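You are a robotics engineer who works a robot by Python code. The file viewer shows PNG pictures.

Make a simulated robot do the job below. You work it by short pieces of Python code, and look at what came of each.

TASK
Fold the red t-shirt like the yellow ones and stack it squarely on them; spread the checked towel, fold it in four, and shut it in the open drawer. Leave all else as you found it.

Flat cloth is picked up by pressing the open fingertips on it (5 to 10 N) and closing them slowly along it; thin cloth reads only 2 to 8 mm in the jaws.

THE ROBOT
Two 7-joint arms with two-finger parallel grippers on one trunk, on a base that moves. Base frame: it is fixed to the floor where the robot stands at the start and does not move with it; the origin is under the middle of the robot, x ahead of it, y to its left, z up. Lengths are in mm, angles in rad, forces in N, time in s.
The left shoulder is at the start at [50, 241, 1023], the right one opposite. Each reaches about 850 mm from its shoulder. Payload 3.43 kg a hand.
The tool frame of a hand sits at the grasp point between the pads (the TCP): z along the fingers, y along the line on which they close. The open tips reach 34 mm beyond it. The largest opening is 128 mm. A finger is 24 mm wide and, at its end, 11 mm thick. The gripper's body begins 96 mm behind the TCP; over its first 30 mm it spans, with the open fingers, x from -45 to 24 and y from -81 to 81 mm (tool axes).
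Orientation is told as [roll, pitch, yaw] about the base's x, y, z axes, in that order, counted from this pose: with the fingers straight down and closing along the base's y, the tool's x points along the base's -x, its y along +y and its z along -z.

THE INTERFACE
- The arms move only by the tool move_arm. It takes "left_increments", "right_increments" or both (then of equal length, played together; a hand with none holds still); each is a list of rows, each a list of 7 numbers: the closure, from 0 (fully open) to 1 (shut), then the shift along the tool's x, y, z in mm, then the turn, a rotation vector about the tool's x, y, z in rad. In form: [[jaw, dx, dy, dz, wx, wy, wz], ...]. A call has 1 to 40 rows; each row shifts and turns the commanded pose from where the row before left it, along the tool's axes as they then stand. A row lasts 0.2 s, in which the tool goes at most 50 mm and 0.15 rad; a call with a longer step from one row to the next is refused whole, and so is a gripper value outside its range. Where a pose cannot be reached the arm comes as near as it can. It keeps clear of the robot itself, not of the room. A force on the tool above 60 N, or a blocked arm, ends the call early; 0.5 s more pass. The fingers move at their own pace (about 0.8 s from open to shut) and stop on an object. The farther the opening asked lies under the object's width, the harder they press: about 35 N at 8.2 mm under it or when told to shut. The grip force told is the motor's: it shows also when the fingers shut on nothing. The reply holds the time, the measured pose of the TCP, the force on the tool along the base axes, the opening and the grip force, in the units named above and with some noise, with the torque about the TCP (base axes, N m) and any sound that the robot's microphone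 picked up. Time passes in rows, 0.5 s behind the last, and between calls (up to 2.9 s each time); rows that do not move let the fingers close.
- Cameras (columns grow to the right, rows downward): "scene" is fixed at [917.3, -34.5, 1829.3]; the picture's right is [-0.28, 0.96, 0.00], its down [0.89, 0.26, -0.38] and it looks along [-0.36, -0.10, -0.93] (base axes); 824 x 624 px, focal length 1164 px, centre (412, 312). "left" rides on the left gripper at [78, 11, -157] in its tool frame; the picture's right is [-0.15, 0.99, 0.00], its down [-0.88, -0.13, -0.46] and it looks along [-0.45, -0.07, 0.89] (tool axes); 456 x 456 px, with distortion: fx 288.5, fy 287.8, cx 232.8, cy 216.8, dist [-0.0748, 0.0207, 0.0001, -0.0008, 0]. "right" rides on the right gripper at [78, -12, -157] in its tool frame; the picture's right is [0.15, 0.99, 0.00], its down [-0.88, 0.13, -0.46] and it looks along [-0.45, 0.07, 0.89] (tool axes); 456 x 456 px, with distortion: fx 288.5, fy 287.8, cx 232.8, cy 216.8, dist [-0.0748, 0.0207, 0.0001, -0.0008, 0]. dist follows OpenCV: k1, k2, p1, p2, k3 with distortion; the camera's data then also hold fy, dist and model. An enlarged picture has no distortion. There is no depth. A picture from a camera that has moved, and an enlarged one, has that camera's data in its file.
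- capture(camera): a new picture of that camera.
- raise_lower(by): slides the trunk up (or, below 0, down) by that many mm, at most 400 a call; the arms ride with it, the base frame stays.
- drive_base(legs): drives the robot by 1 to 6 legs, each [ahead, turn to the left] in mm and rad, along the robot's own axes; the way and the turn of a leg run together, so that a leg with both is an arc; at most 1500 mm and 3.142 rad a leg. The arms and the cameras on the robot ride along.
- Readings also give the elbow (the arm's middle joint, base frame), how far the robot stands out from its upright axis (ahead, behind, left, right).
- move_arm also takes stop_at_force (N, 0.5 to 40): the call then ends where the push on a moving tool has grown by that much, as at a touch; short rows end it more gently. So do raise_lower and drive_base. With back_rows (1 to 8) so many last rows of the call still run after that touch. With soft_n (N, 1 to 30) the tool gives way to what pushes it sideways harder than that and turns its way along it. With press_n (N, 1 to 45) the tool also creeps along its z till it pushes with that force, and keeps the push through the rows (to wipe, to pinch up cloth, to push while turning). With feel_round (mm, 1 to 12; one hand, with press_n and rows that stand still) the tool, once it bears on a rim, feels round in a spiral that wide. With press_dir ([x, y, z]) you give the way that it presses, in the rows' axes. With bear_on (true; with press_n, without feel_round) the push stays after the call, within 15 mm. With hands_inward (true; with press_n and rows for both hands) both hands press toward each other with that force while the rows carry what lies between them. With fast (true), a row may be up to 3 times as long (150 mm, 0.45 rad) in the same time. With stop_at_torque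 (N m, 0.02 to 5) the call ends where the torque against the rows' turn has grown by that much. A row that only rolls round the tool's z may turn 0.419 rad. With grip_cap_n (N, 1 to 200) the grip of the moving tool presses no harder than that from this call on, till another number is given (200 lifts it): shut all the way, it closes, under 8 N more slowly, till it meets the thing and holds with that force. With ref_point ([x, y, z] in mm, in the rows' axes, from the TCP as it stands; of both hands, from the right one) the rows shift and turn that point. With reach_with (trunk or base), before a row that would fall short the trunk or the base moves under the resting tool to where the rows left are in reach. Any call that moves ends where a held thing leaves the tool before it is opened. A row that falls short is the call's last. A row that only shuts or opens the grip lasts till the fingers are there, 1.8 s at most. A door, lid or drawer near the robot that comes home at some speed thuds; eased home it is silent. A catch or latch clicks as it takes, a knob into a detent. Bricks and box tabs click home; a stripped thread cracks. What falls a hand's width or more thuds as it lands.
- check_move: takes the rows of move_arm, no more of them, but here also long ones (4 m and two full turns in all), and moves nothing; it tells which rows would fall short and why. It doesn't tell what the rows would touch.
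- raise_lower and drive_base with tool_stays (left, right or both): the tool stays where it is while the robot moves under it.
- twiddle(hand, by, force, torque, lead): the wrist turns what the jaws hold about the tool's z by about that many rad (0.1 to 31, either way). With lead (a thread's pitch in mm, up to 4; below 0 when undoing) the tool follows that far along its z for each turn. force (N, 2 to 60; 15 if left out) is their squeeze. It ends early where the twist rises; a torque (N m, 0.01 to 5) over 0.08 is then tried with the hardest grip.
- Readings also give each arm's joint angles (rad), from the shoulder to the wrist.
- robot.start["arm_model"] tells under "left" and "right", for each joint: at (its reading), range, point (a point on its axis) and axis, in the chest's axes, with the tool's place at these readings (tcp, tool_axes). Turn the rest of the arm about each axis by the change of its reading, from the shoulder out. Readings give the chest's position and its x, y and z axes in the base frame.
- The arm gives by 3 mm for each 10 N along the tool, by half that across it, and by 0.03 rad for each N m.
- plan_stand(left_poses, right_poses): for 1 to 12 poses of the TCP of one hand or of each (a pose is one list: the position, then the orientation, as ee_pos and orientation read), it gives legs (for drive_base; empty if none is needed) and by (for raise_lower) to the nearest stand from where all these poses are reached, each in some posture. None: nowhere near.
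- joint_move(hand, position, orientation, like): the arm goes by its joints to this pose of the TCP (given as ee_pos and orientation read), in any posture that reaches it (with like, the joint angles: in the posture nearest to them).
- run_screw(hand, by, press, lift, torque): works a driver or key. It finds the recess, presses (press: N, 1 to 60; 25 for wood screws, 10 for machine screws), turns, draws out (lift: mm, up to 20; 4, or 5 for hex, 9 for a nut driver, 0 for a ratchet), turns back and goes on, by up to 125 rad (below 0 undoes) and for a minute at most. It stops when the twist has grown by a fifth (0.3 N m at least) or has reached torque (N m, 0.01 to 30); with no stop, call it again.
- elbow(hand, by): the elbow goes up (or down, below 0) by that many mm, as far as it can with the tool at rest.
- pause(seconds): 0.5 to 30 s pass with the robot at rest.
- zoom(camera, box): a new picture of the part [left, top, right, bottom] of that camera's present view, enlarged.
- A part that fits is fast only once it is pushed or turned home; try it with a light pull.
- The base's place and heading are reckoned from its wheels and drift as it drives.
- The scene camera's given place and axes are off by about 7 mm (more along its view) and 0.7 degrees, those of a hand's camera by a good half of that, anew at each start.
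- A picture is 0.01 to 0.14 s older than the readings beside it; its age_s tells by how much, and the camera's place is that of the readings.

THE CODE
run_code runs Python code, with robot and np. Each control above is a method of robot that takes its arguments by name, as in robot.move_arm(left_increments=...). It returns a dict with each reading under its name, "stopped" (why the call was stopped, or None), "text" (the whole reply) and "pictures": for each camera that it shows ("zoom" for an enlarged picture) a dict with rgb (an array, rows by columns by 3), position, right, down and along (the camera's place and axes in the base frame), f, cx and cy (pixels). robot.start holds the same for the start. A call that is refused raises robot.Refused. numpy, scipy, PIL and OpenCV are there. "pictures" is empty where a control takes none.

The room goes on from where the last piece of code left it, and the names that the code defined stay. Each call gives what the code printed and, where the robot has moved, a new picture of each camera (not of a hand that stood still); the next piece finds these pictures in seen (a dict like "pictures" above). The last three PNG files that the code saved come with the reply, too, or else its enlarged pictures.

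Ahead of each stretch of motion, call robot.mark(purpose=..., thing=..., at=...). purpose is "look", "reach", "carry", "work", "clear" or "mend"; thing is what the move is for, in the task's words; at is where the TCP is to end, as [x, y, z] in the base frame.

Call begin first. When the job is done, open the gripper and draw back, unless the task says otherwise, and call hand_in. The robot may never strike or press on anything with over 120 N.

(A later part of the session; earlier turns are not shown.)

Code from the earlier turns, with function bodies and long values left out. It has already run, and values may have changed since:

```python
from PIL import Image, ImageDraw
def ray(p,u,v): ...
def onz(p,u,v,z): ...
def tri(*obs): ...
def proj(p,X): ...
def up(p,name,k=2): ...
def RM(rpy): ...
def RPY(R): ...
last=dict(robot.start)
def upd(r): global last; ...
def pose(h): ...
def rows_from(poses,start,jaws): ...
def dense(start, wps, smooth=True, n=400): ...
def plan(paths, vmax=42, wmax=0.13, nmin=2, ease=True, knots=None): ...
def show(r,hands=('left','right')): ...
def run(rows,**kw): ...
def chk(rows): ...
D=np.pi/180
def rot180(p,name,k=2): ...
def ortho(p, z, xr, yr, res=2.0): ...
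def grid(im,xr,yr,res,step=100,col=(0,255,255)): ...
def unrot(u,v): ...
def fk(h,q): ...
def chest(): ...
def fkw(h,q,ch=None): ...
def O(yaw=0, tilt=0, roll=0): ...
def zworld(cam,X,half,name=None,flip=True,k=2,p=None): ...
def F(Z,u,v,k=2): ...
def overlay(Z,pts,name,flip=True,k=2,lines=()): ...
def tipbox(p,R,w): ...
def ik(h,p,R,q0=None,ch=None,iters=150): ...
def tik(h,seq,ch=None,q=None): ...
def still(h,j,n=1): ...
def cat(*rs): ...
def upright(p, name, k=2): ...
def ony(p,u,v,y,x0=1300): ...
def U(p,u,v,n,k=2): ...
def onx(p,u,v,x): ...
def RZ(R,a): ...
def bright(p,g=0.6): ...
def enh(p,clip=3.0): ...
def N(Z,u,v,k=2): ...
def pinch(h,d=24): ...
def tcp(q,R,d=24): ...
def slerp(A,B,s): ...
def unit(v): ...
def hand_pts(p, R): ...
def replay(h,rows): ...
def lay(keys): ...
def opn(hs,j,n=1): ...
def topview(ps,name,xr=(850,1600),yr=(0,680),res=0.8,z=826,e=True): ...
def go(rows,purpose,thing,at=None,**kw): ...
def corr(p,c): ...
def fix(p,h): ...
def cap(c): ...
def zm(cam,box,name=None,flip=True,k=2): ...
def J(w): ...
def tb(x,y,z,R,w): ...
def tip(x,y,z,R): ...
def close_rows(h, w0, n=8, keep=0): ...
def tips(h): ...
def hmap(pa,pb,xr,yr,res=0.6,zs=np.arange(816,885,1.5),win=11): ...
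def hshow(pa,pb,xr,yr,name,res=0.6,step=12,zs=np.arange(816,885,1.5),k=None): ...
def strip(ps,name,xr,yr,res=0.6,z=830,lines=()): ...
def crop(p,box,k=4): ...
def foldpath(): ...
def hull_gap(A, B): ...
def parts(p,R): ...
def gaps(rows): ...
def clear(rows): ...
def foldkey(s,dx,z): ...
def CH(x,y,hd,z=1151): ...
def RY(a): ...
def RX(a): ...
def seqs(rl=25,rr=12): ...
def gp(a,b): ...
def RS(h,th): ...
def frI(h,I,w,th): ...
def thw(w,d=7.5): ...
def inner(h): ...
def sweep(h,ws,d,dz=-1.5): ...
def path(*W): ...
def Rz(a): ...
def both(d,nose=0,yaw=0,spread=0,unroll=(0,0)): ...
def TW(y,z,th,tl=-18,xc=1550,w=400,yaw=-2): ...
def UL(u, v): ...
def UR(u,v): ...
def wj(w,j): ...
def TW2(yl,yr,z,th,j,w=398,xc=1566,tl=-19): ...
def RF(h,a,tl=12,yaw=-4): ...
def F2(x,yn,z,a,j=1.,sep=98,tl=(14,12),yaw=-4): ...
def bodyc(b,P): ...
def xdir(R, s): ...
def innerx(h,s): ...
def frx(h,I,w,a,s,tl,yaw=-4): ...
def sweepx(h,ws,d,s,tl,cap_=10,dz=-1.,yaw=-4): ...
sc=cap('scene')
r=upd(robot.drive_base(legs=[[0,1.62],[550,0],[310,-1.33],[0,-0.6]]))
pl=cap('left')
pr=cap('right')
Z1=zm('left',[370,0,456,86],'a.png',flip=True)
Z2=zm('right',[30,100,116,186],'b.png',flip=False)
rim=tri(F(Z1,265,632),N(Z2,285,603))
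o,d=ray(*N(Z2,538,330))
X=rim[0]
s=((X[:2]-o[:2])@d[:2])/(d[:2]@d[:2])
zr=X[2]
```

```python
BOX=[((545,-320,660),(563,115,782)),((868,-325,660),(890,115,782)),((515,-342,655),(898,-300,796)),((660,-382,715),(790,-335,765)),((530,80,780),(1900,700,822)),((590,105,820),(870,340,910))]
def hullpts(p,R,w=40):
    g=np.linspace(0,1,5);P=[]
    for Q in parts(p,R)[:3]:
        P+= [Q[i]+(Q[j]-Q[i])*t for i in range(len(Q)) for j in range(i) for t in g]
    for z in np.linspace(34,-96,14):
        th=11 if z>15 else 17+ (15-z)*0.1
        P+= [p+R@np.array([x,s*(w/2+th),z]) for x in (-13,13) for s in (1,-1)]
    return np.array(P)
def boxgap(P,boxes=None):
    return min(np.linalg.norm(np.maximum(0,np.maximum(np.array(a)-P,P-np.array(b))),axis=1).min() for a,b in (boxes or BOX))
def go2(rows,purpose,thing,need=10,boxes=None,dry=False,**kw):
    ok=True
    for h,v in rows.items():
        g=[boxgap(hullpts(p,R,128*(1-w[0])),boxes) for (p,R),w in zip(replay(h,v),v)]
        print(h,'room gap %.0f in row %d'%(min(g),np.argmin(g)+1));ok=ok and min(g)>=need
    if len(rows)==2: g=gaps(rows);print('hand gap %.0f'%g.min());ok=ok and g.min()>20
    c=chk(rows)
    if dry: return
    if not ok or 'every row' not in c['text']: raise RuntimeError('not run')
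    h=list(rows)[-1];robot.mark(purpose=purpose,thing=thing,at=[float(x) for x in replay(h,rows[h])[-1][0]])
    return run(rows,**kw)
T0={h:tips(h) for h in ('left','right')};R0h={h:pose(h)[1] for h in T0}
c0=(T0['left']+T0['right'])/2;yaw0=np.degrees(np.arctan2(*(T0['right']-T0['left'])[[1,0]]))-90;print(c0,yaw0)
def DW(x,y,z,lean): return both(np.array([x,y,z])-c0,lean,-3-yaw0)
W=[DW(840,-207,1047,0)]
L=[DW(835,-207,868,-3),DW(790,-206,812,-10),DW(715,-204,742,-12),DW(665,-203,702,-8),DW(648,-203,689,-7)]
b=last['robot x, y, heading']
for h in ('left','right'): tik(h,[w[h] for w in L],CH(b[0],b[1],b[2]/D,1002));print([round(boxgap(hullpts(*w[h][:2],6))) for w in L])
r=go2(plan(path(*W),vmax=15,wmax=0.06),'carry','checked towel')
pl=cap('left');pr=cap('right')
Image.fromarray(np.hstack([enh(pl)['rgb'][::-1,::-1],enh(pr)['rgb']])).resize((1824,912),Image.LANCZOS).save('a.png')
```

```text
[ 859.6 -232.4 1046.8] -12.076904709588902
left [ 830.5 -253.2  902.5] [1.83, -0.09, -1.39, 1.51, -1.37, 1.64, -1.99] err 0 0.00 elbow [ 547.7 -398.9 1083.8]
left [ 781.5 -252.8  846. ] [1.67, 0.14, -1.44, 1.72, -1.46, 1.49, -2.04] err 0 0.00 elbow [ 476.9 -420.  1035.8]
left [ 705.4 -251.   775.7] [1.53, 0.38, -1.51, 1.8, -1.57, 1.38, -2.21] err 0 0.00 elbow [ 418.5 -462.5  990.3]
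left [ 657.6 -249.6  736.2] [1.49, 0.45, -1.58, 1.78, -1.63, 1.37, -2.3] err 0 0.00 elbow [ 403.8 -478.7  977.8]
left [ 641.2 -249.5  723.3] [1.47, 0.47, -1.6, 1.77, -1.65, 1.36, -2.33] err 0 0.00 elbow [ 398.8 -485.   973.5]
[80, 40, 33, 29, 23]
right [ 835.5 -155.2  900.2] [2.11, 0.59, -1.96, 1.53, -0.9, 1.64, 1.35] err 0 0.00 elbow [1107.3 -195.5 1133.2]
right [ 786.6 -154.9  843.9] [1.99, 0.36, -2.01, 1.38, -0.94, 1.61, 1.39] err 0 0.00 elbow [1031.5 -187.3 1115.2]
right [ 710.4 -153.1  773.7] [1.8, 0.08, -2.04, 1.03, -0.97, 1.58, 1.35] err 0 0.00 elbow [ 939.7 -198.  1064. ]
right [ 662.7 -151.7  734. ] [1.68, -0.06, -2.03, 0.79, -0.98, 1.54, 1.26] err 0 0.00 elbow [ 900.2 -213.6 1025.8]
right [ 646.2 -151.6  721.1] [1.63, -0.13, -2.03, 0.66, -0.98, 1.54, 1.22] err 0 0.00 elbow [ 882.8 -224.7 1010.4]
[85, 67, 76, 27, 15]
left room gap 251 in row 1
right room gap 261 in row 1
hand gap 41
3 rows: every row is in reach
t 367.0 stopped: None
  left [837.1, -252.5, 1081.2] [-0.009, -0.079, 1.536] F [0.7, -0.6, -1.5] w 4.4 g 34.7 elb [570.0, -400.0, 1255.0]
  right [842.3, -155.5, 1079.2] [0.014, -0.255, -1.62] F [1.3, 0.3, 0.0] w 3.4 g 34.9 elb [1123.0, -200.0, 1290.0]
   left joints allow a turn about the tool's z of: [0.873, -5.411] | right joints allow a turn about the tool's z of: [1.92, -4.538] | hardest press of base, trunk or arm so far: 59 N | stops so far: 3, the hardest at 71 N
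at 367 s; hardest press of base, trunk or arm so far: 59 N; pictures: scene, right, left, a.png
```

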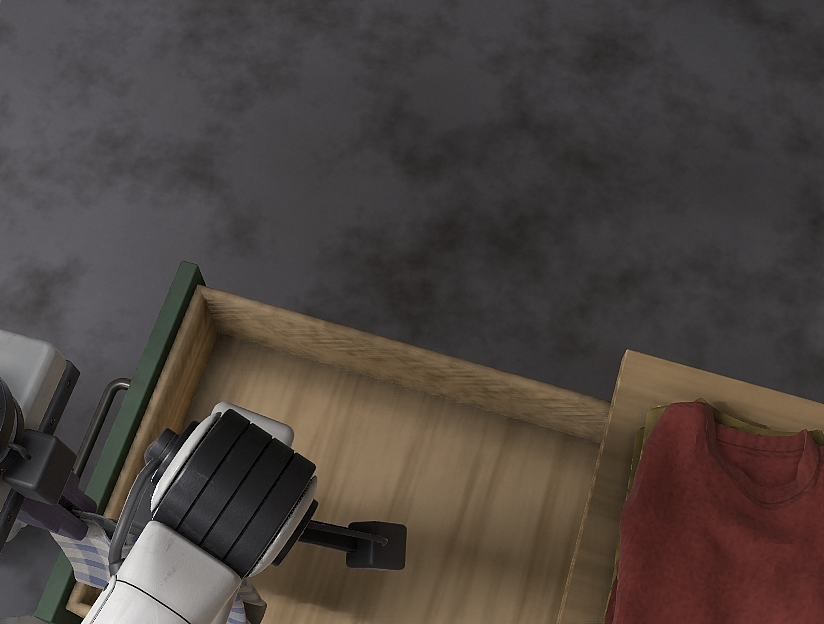

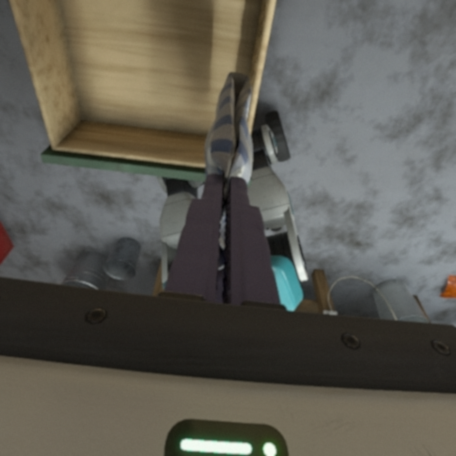

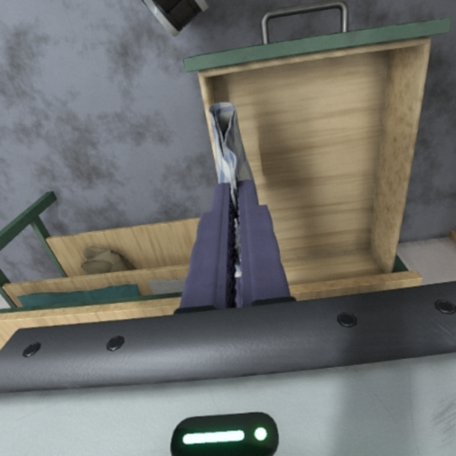

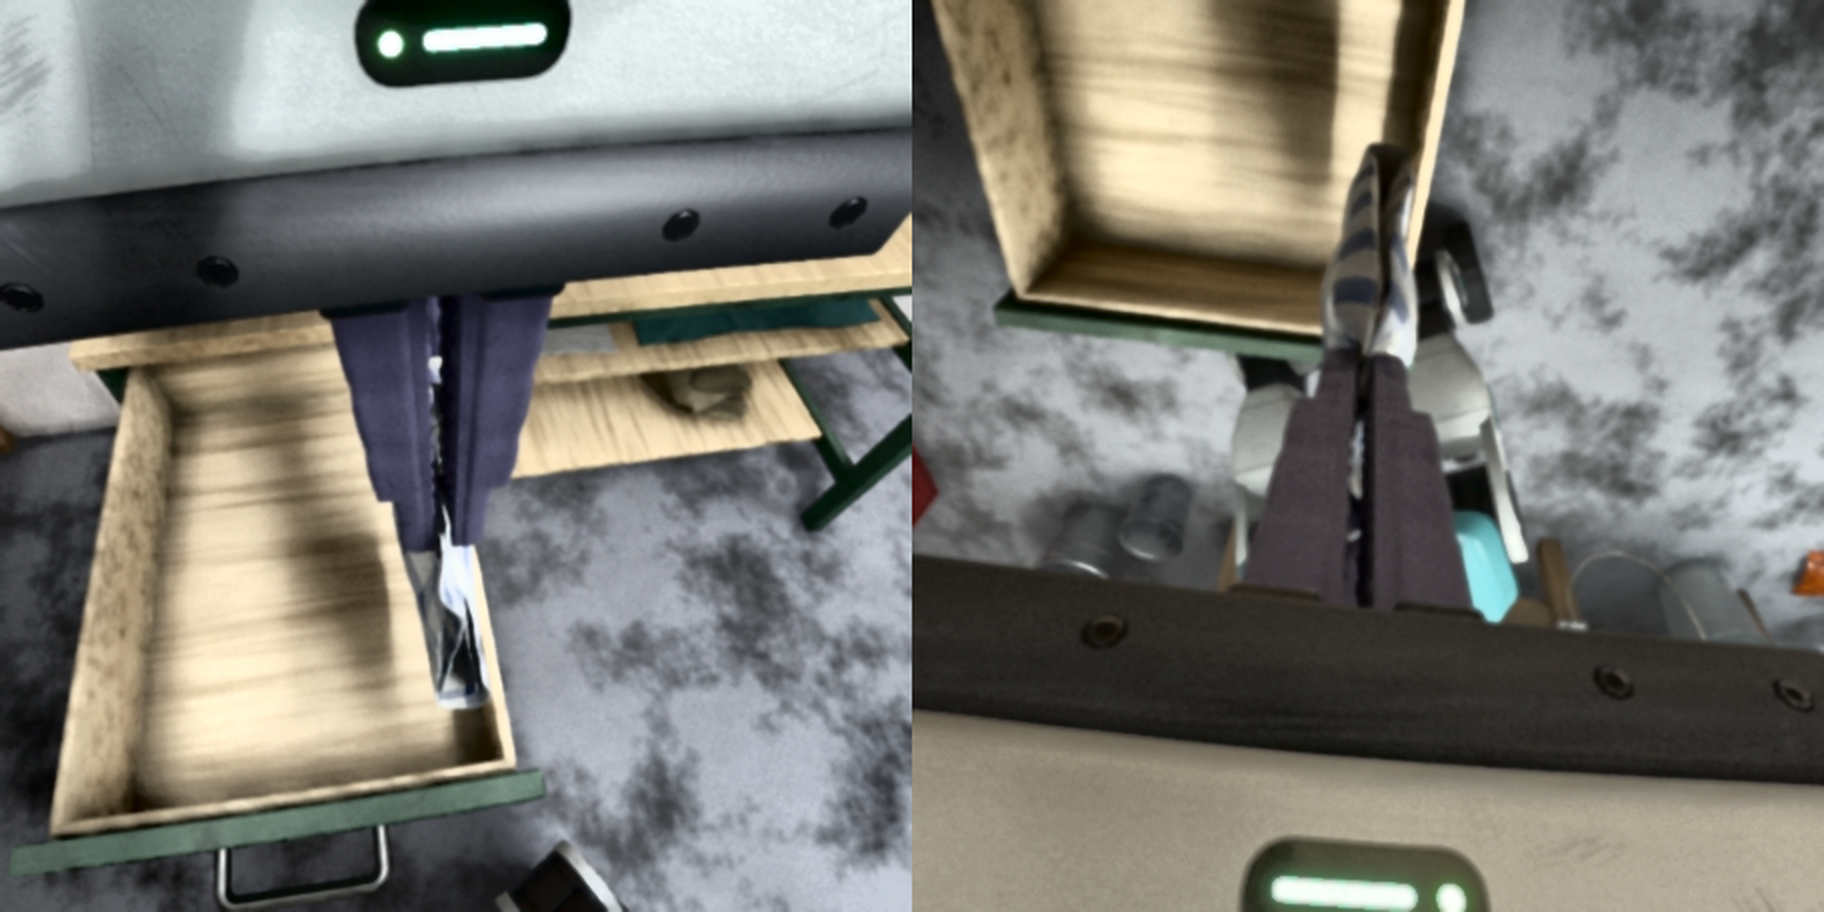

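```python
B=[onz(*F(pl,440,707),857),onz(*F(pl,487,705),857),onz(*N(pr,456,147),857),onz(*N(pr,500,150),857)];print(B)
print(onz(*F(pl,500,760),778),onz(*N(pr,540,10),778))
assert max(b[0] for b in B)<866 and min(b[1] for b in B)>-298
robot.mark(purpose='carry',thing='checked towel',at=[842,-155,929])
r=upd(robot.raise_lower(by=-150));show(r);print(last['chest position'],last['stands out'],tips('left'),tips('right'))
pl=cap('left');pr=cap('right')
Image.fromarray(np.hstack([enh(pl)['rgb'][::-1,::-1],enh(pr)['rgb']])).resize((1824,912),Image.LANCZOS).save('a.png')
go2(plan(path(*L),vmax=26),'carry','checked towel',dry=True)
```

```text
[array([ 830.9, -281.7,  857. ]), array([ 859.4, -285.8,  857. ]), array([ 834.7, -139.5,  857. ]), array([ 859.6, -138.5,  857. ])]
[ 868.1 -312.4  778. ] [877.8 -75.  778. ]
t 369.7 stopped: None
  left [837.0, -252.7, 931.9] [-0.01, -0.075, 1.534] F [0.5, -0.9, 0.5] w 4.4 g 34.8 elb [570.0, -401.0, 1105.0]
  right [842.0, -155.4, 929.7] [0.012, -0.256, -1.621] F [0.8, 0.7, -1.1] w 3.4 g 35.1 elb [1123.0, -201.0, 1141.0]
   hardest press of base, trunk or arm so far: 59 N | stops so far: 3, the hardest at 71 N
[874.1, -625.1, 1003.2] [570.0, 280.0, 300.0, 480.0] [ 837.4 -250.2  898. ] [ 842.  -164.   896.8]
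left room gap 23 in row 13
right room gap 15 in row 13
hand gap 40
13 rows: every row is in reach
at 370 s; hardest press of base, trunk or arm so far: 59 N; pictures: scene, right, left, a.png
```

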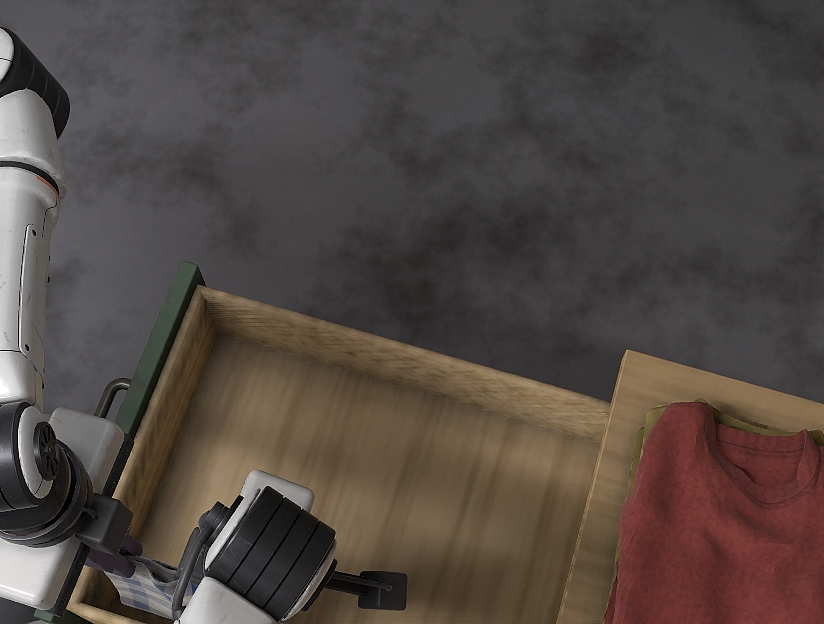

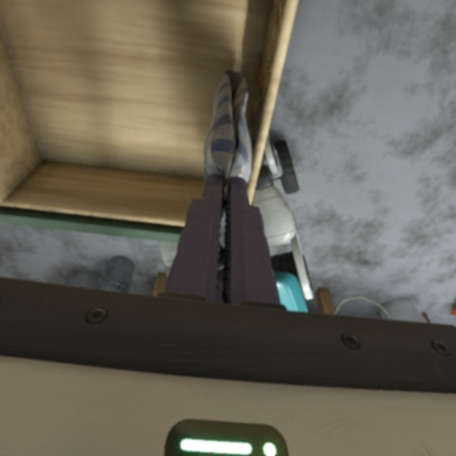

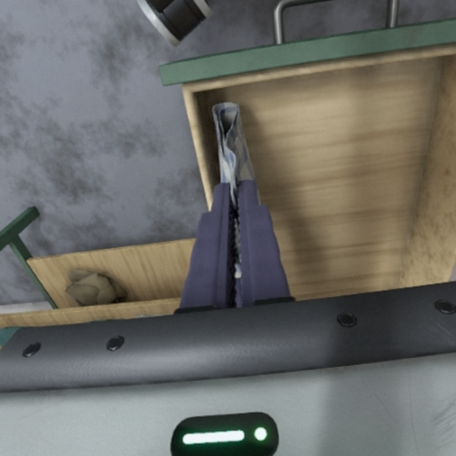

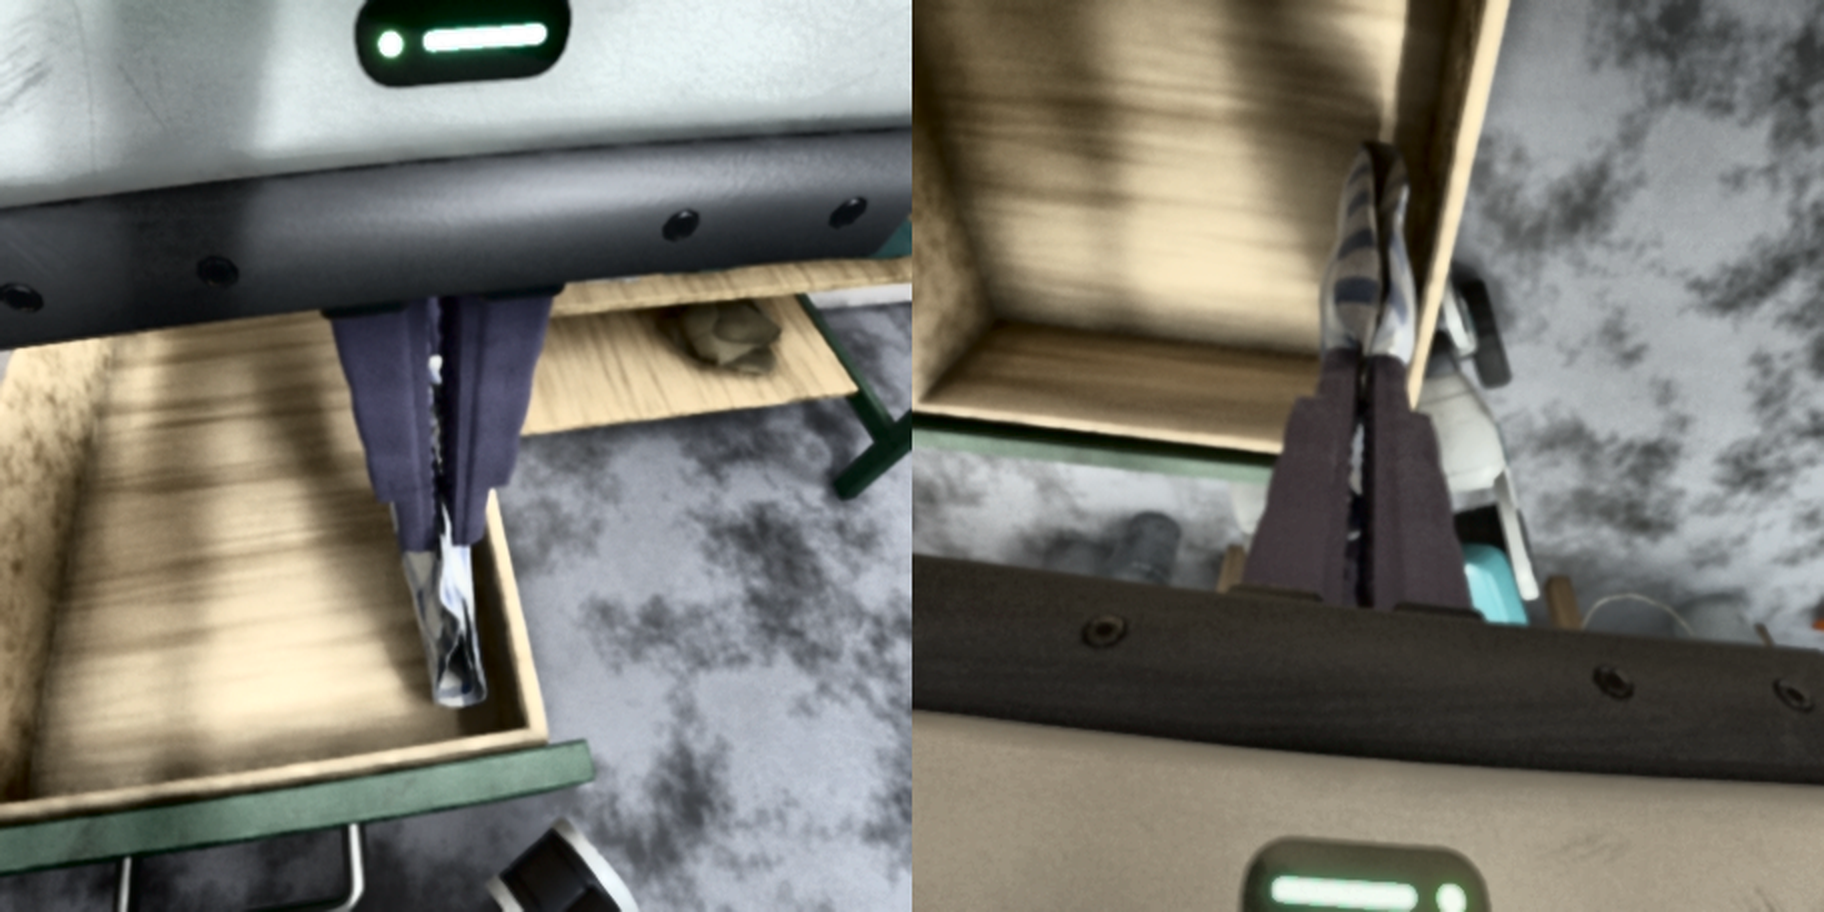

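```python
Z5=zm('right',[0,120,90,210],'b.png',flip=False)
print(tri(N(Z2,538,330),N(pr,85,322)), onz(*N(pr,85,322),677))
r=go2(plan(path(*L[:4]),vmax=26),'carry','checked towel')
print(tips('left'),tips('right'))
pl=cap('left');pr=cap('right')
Image.fromarray(np.hstack([enh(pl)['rgb'][::-1,::-1],enh(pr)['rgb']])).resize((1824,912),Image.LANCZOS).save('a.png')
strip([pl,pr],'c.png',(530,910),(-330,-80),res=0.45,z=682)
```

```text
(array([ 558.3, -297. ,  681.7]), [1.0, 1.0]) [ 555.9 -300.4  677. ]
left room gap 29 in row 12
right room gap 27 in row 12
hand gap 40
12 rows: every row is in reach
t 372.5 stopped: None
  left [657.1, -250.3, 735.6] [-0.15, -0.105, 1.543] F [0.9, -0.2, -0.3] w 4.4 g 35.3 elb [404.0, -481.0, 977.0]
  right [662.7, -152.7, 733.0] [0.157, -0.23, -1.646] F [0.6, -0.8, -0.2] w 3.4 g 35.5 elb [900.0, -213.0, 1023.0]
   left joints allow a turn about the tool's z of: [0.698, -5.236] | right joints allow a turn about the tool's z of: [1.92, -4.189] | hardest press of base, trunk or arm so far: 59 N | stops so far: 3, the hardest at 71 N
[ 662.3 -246.9  702.2] [ 667.4 -160.7  700.3]
at 373 s; hardest press of base, trunk or arm so far: 59 N; pictures: scene, right, left, b.png, a.png, c.png
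```

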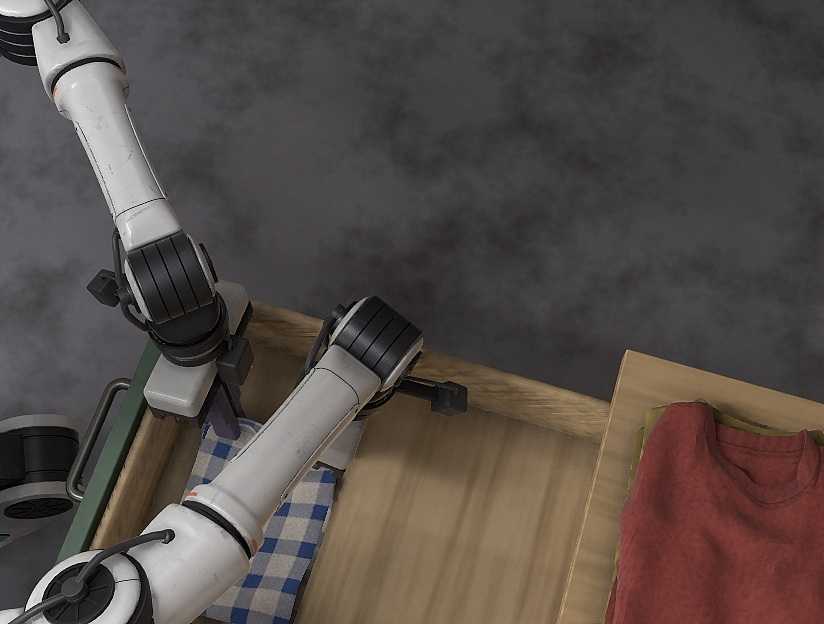

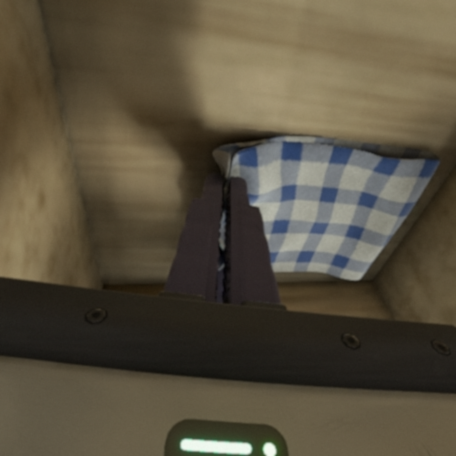

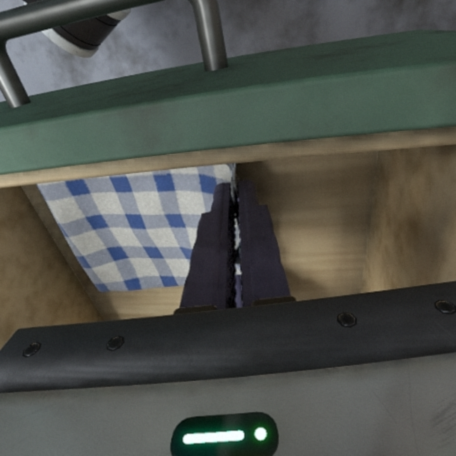

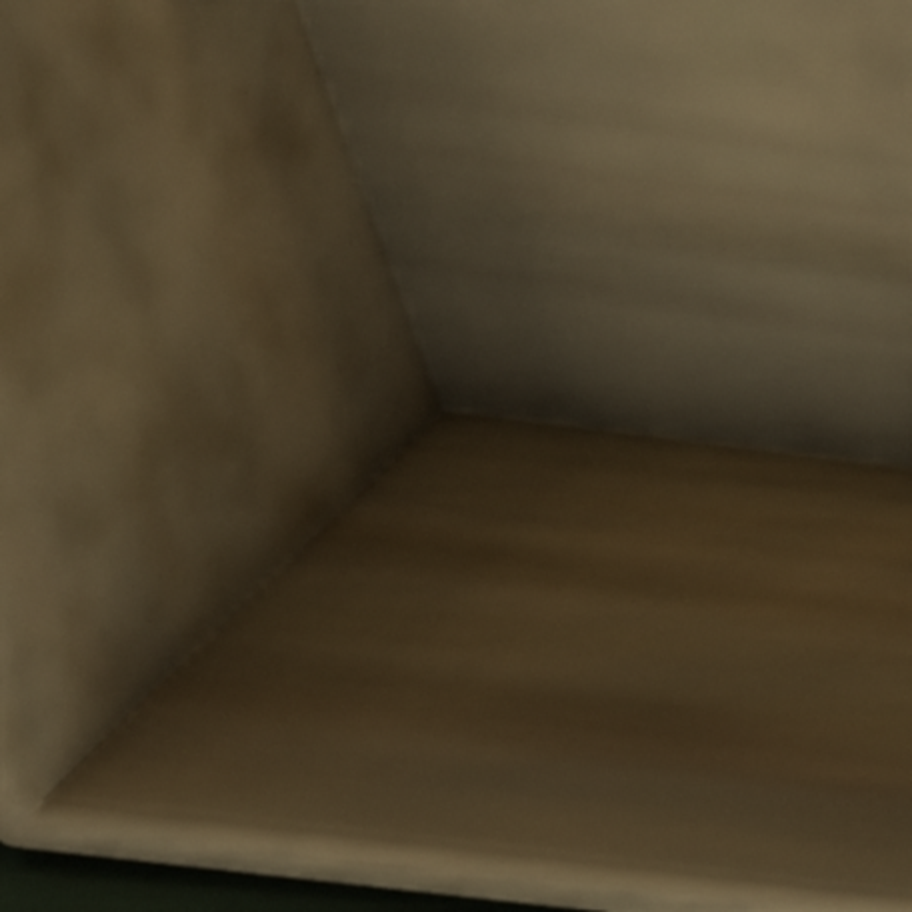

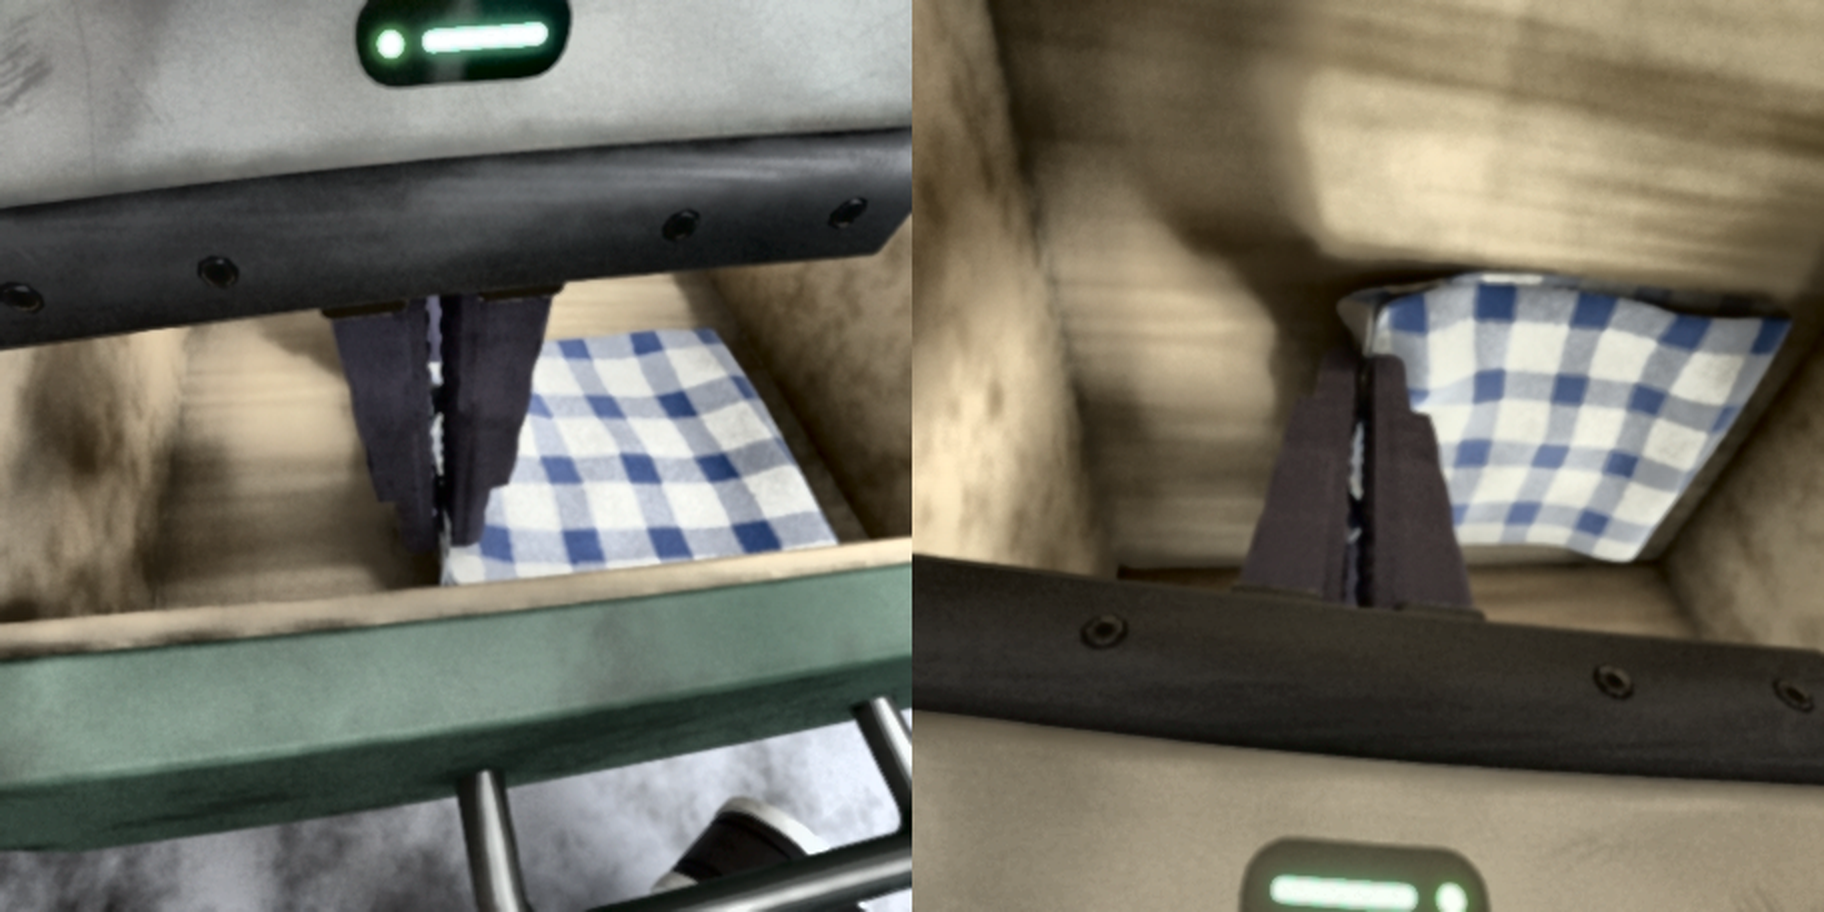

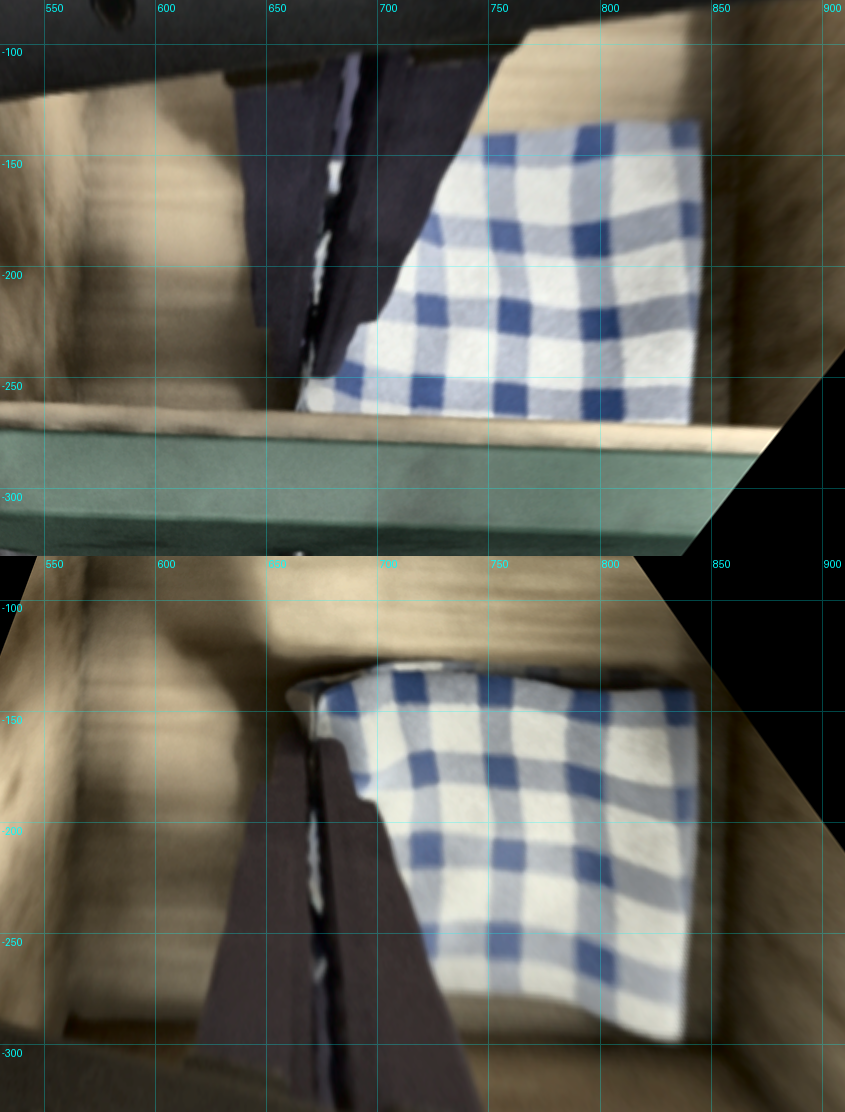

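```python
r=go2(plan(path(DW(652,-203,687,-4)),vmax=10,wmax=0.04),'carry','checked towel')
IL=innerx('left',-1);IR=innerx('right',-1);print(IL,IR)
rows=plan({'left':[frx('left',IL+[-3,0,5],32,3,-1,5,-3),frx('left',IL+[-8,0,55],36,2,-1,5,-3)],'right':[frx('right',IR+[-3,0,5],32,3,-1,14,-3),frx('right',IR+[-8,0,55],36,2,-1,14,-3)]},vmax=8)
rows={h:[[J(14),0,0,0,0,0,0],[J(26),0,0,0,0,0,0]]+[[min(w[0],J(30))]+list(w[1:]) for w in v] for h,v in rows.items()}
r=go2(rows,'clear','checked towel')
pl=cap('left');pr=cap('right')
Image.fromarray(np.hstack([enh(pl)['rgb'][::-1,::-1],enh(pr)['rgb']])).resize((1824,912),Image.LANCZOS).save('a.png')
strip([pl,pr],'c.png',(530,910),(-330,-80),res=0.45,z=676)
```

```text
left room gap 25 in row 2
right room gap 17 in row 2
hand gap 41
2 rows: every row is in reach
t 373.4 stopped: None
  left [647.6, -248.9, 722.4] [-0.077, -0.084, 1.538] F [1.5, 0.3, 0.1] w 4.4 g 35.2 elb [411.0, -474.0, 977.0]
  right [652.5, -151.0, 720.5] [0.082, -0.241, -1.635] F [1.9, -0.1, 2.3] w 3.6 g 35.1 elb [906.0, -209.0, 1016.0]
   left joints allow a turn about the tool's z of: [0.698, -5.411] | right joints allow a turn about the tool's z of: [1.92, -4.189] | hardest press of base, trunk or arm so far: 59 N | stops so far: 3, the hardest at 71 N
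[ 652.5 -246.2  688.8] [ 656.6 -159.3  687.7]
left room gap 22 in row 9
right room gap 19 in row 1
hand gap 40
14 rows: every row is in reach
t 377.2 stopped: None
  left [624.7, -248.4, 776.6] [-0.04, -0.091, 1.525] F [1.0, -0.9, -1.6] w 36.4 g 0.1 elb [402.0, -482.1, 1006.0]
  right [630.0, -149.7, 774.2] [0.035, -0.248, -1.635] F [0.3, 1.3, -0.7] w 35.6 g 0.0 elb [896.0, -217.0, 1037.0]
   left joints allow a turn about the tool's z of: [0.524, -5.236] | right joints allow a turn about the tool's z of: [1.92, -4.189] | hardest press of base, trunk or arm so far: 59 N | stops so far: 3, the hardest at 71 N
at 377 s; hardest press of base, trunk or arm so far: 59 N; pictures: scene, right, left, a.png, c.png
```

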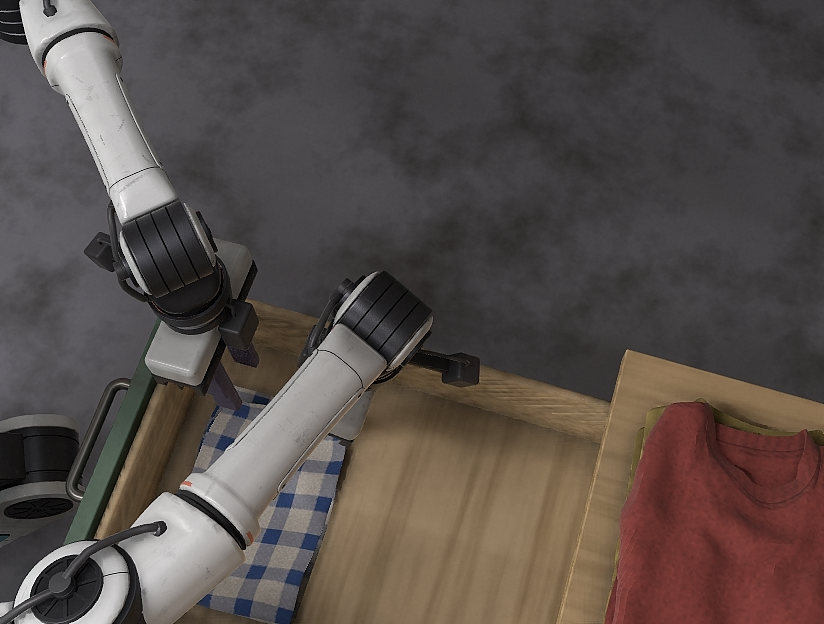

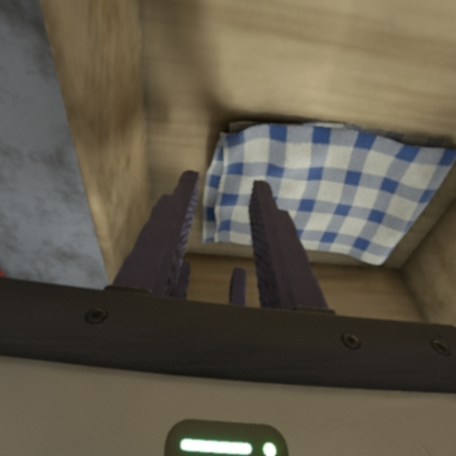

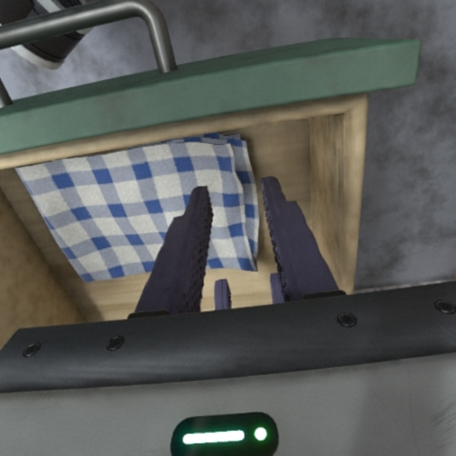

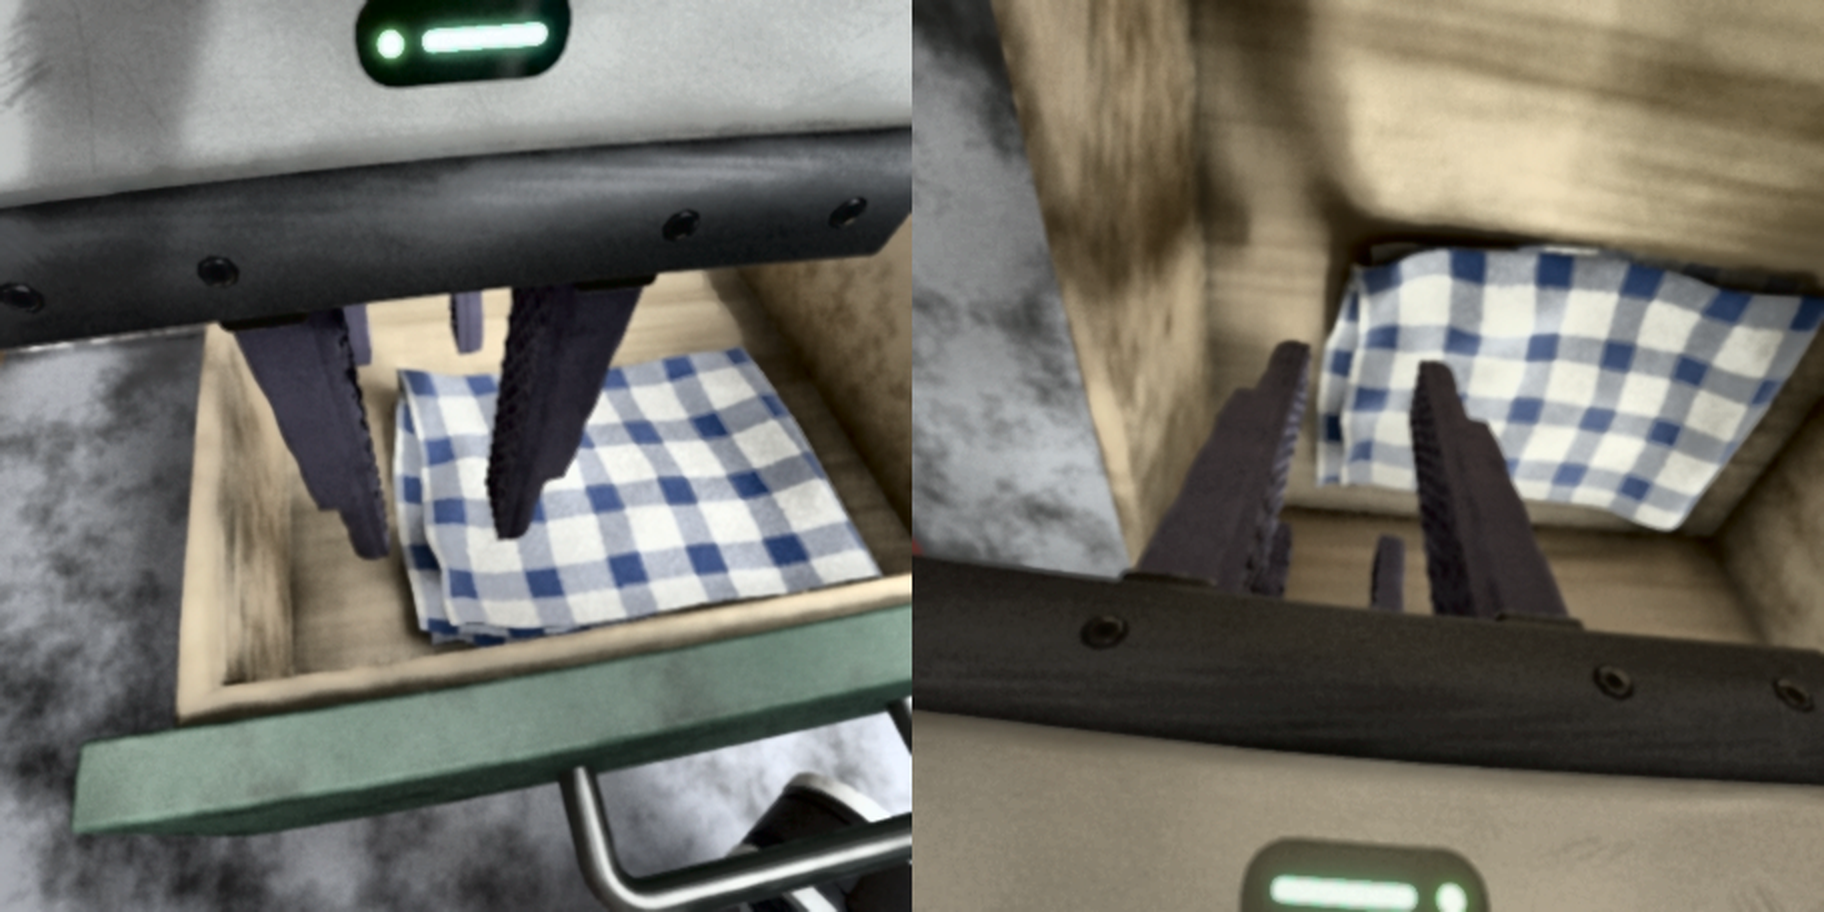

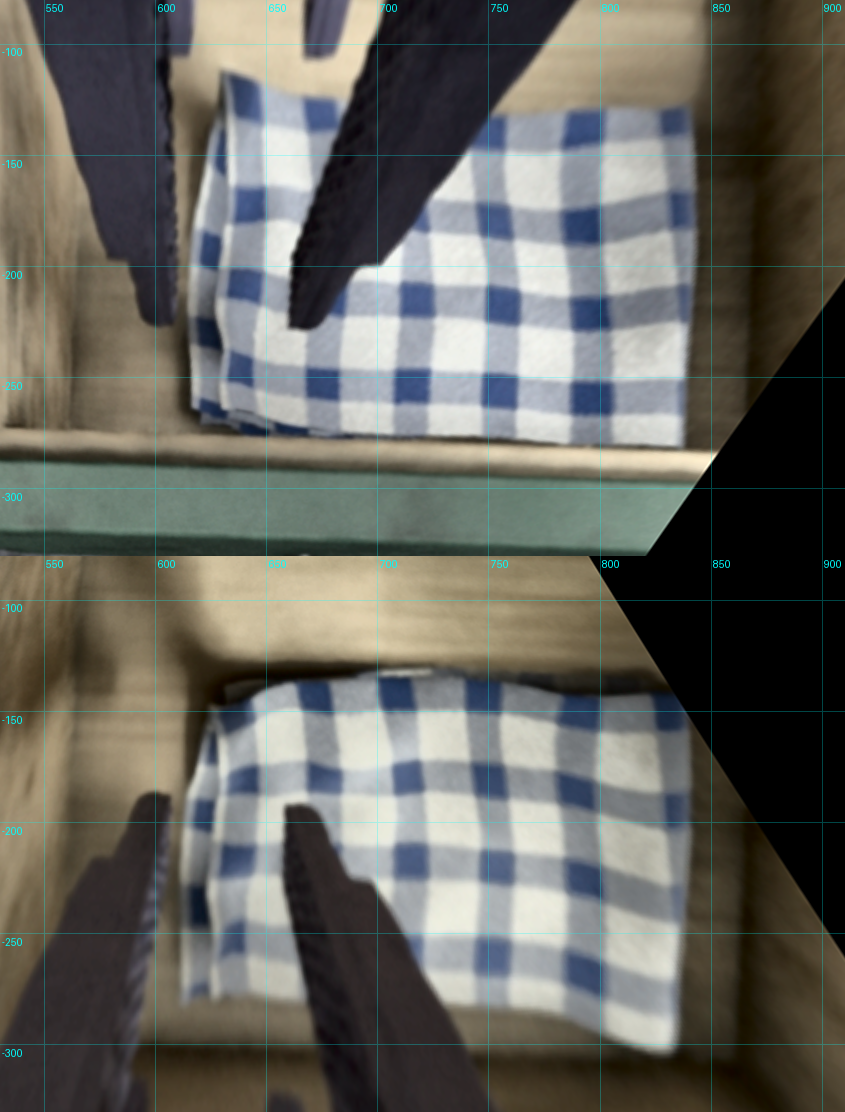

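```python
sc=cap('scene');Zs=zm('scene',[40,360,180,520],'a.png',flip=False,k=1)
Zl=zm('left',[100,0,200,100],'b.png',flip=True)
print(Zs['rgb'].shape)
def sc2(p):
    q=dict(p);Rr=Rz(-1.0);a=np.array([544.4,-357.9,0]);b=np.array([557.3,-300.5,0])
    q['position']=Rr@(np.array(p['position'])-a)+b
    for k in ('right','down','along'): q[k]=Rr@np.array(p[k])
    return q
print(tri((sc2(sc),129,383),F(pl,574,769)))
print(tri((sc2(sc),113,386),F(pl,625,897)))
```

```text
(624, 824, 3)
(array([ 652.4, -339.1,  746.9]), [7.9, 7.9])
(array([ 657.8, -367.9,  722.7]), [0.2, 0.2])
at 377 s; hardest press of base, trunk or arm so far: 59 N; pictures: a.png, b.png
```

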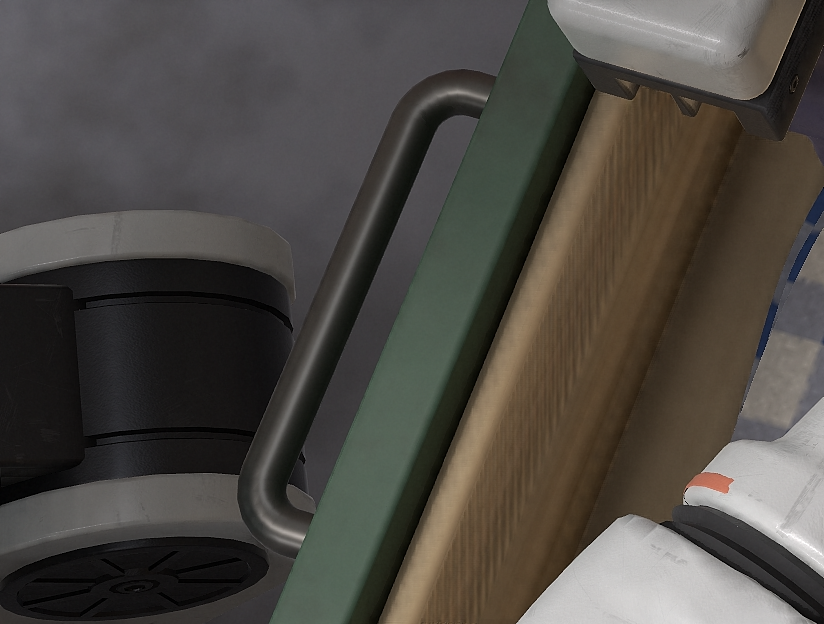

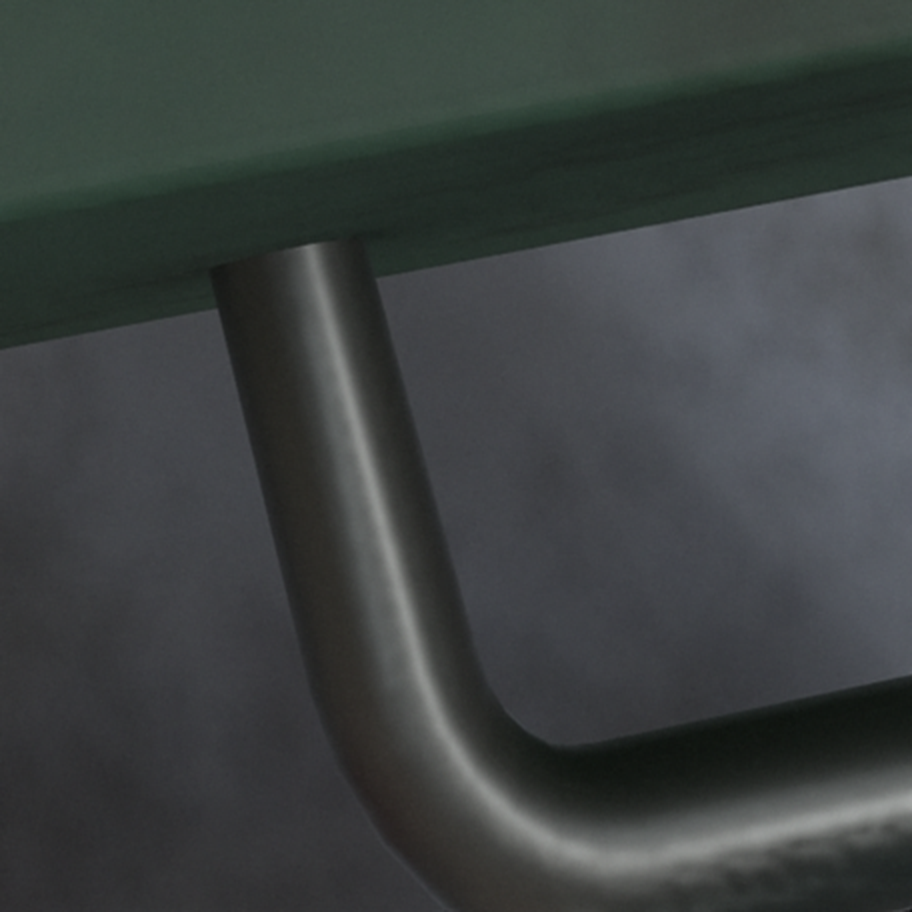

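```python
pL,RLc=pose('left');pR,RRc=pose('right')
def RP(t): return O(180.2,-t)
Wl=[(pL+[0,0,85],RLc,J(36)),(np.array([520,-290,910.]),O(15,3),J(45)),(np.array([455,-330,930.]),O(25,5),J(55)),(np.array([440,-340,935.]),O(28,6),J(60))]
Wr=[(pR+[5,0,80],O(180,10),J(36)),(np.array([700,-215,875.]),RP(0),J(36)),(np.array([705,-395,850.]),RP(8),J(36)),(np.array([708,-406,730.]),RP(8),J(36))]
BOX[3]=((645,-378,718),(785,-335,732))
tik('left',Wl);tik('right',Wr+[(np.array([715,-170,730.]),RP(20)),(np.array([722,60,730.]),RP(30))])
rows=plan({'left':Wl,'right':Wr});go2(rows,'reach','open drawer',dry=True)
```

```text
left [ 624.7 -248.4  861.6] [1.72, 0.44, -1.46, 1.72, -1.45, 1.63, -2.35] err 0 0.00 elbow [ 406.8 -481.6 1047.4]
left [ 520. -290.  910.] [1.81, 0.68, -1.43, 1.73, -1.37, 1.79, -2.29] err 0 0.00 elbow [ 366.1 -546.  1066.1]
left [ 455. -330.  930.] [1.85, 0.88, -1.41, 1.79, -1.37, 1.84, -2.25] err 0 0.00 elbow [ 342.3 -605.7 1065.2]
left [ 440. -340.  935.] [1.87, 0.93, -1.41, 1.81, -1.38, 1.85, -2.24] err 0 0.00 elbow [ 338.5 -620.5 1064.5]
right [ 635.  -149.7  854.2] [1.87, -0.01, -1.89, 0.86, -0.96, 1.58, 1.3] err 0 0.00 elbow [ 917.2 -216.2 1088.8]
right [ 700. -215.  875.] [2.1, 0.23, -1.91, 1.56, -1.04, 1.4, 1.67] err 0 0.00 elbow [ 997.7 -210.9 1152.8]
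right [ 705. -395.  850.] [2.29, -0.04, -1.81, 1.95, -1.05, 1.21, 2.29] err 0 0.00 elbow [ 935.  -276.8 1203. ]
right [ 708. -406.  730.] [2.15, -0.23, -2.05, 1.99, -1.29, 0.94, 2.49] err 0 0.00 elbow [ 876.6 -285.5 1159. ]
right [ 715. -170.  730.] [2.09, 0.03, -2.35, 1.74, -1.44, 0.95, 2.04] err 0 0.00 elbow [ 940.8 -229.2 1146.1]
right [722.  60. 730.] [1.79, 0.15, -2.3, 1.05, -1.57, 0.98, 1.47] err 0 0.00 elbow [ 961.  -187.1 1056.2]
left room gap 25 in row 1
right room gap 11 in row 15
hand gap 0
16 rows: every row is in reach
at 377 s; hardest press of base, trunk or arm so far: 59 N; pictures: scene
```

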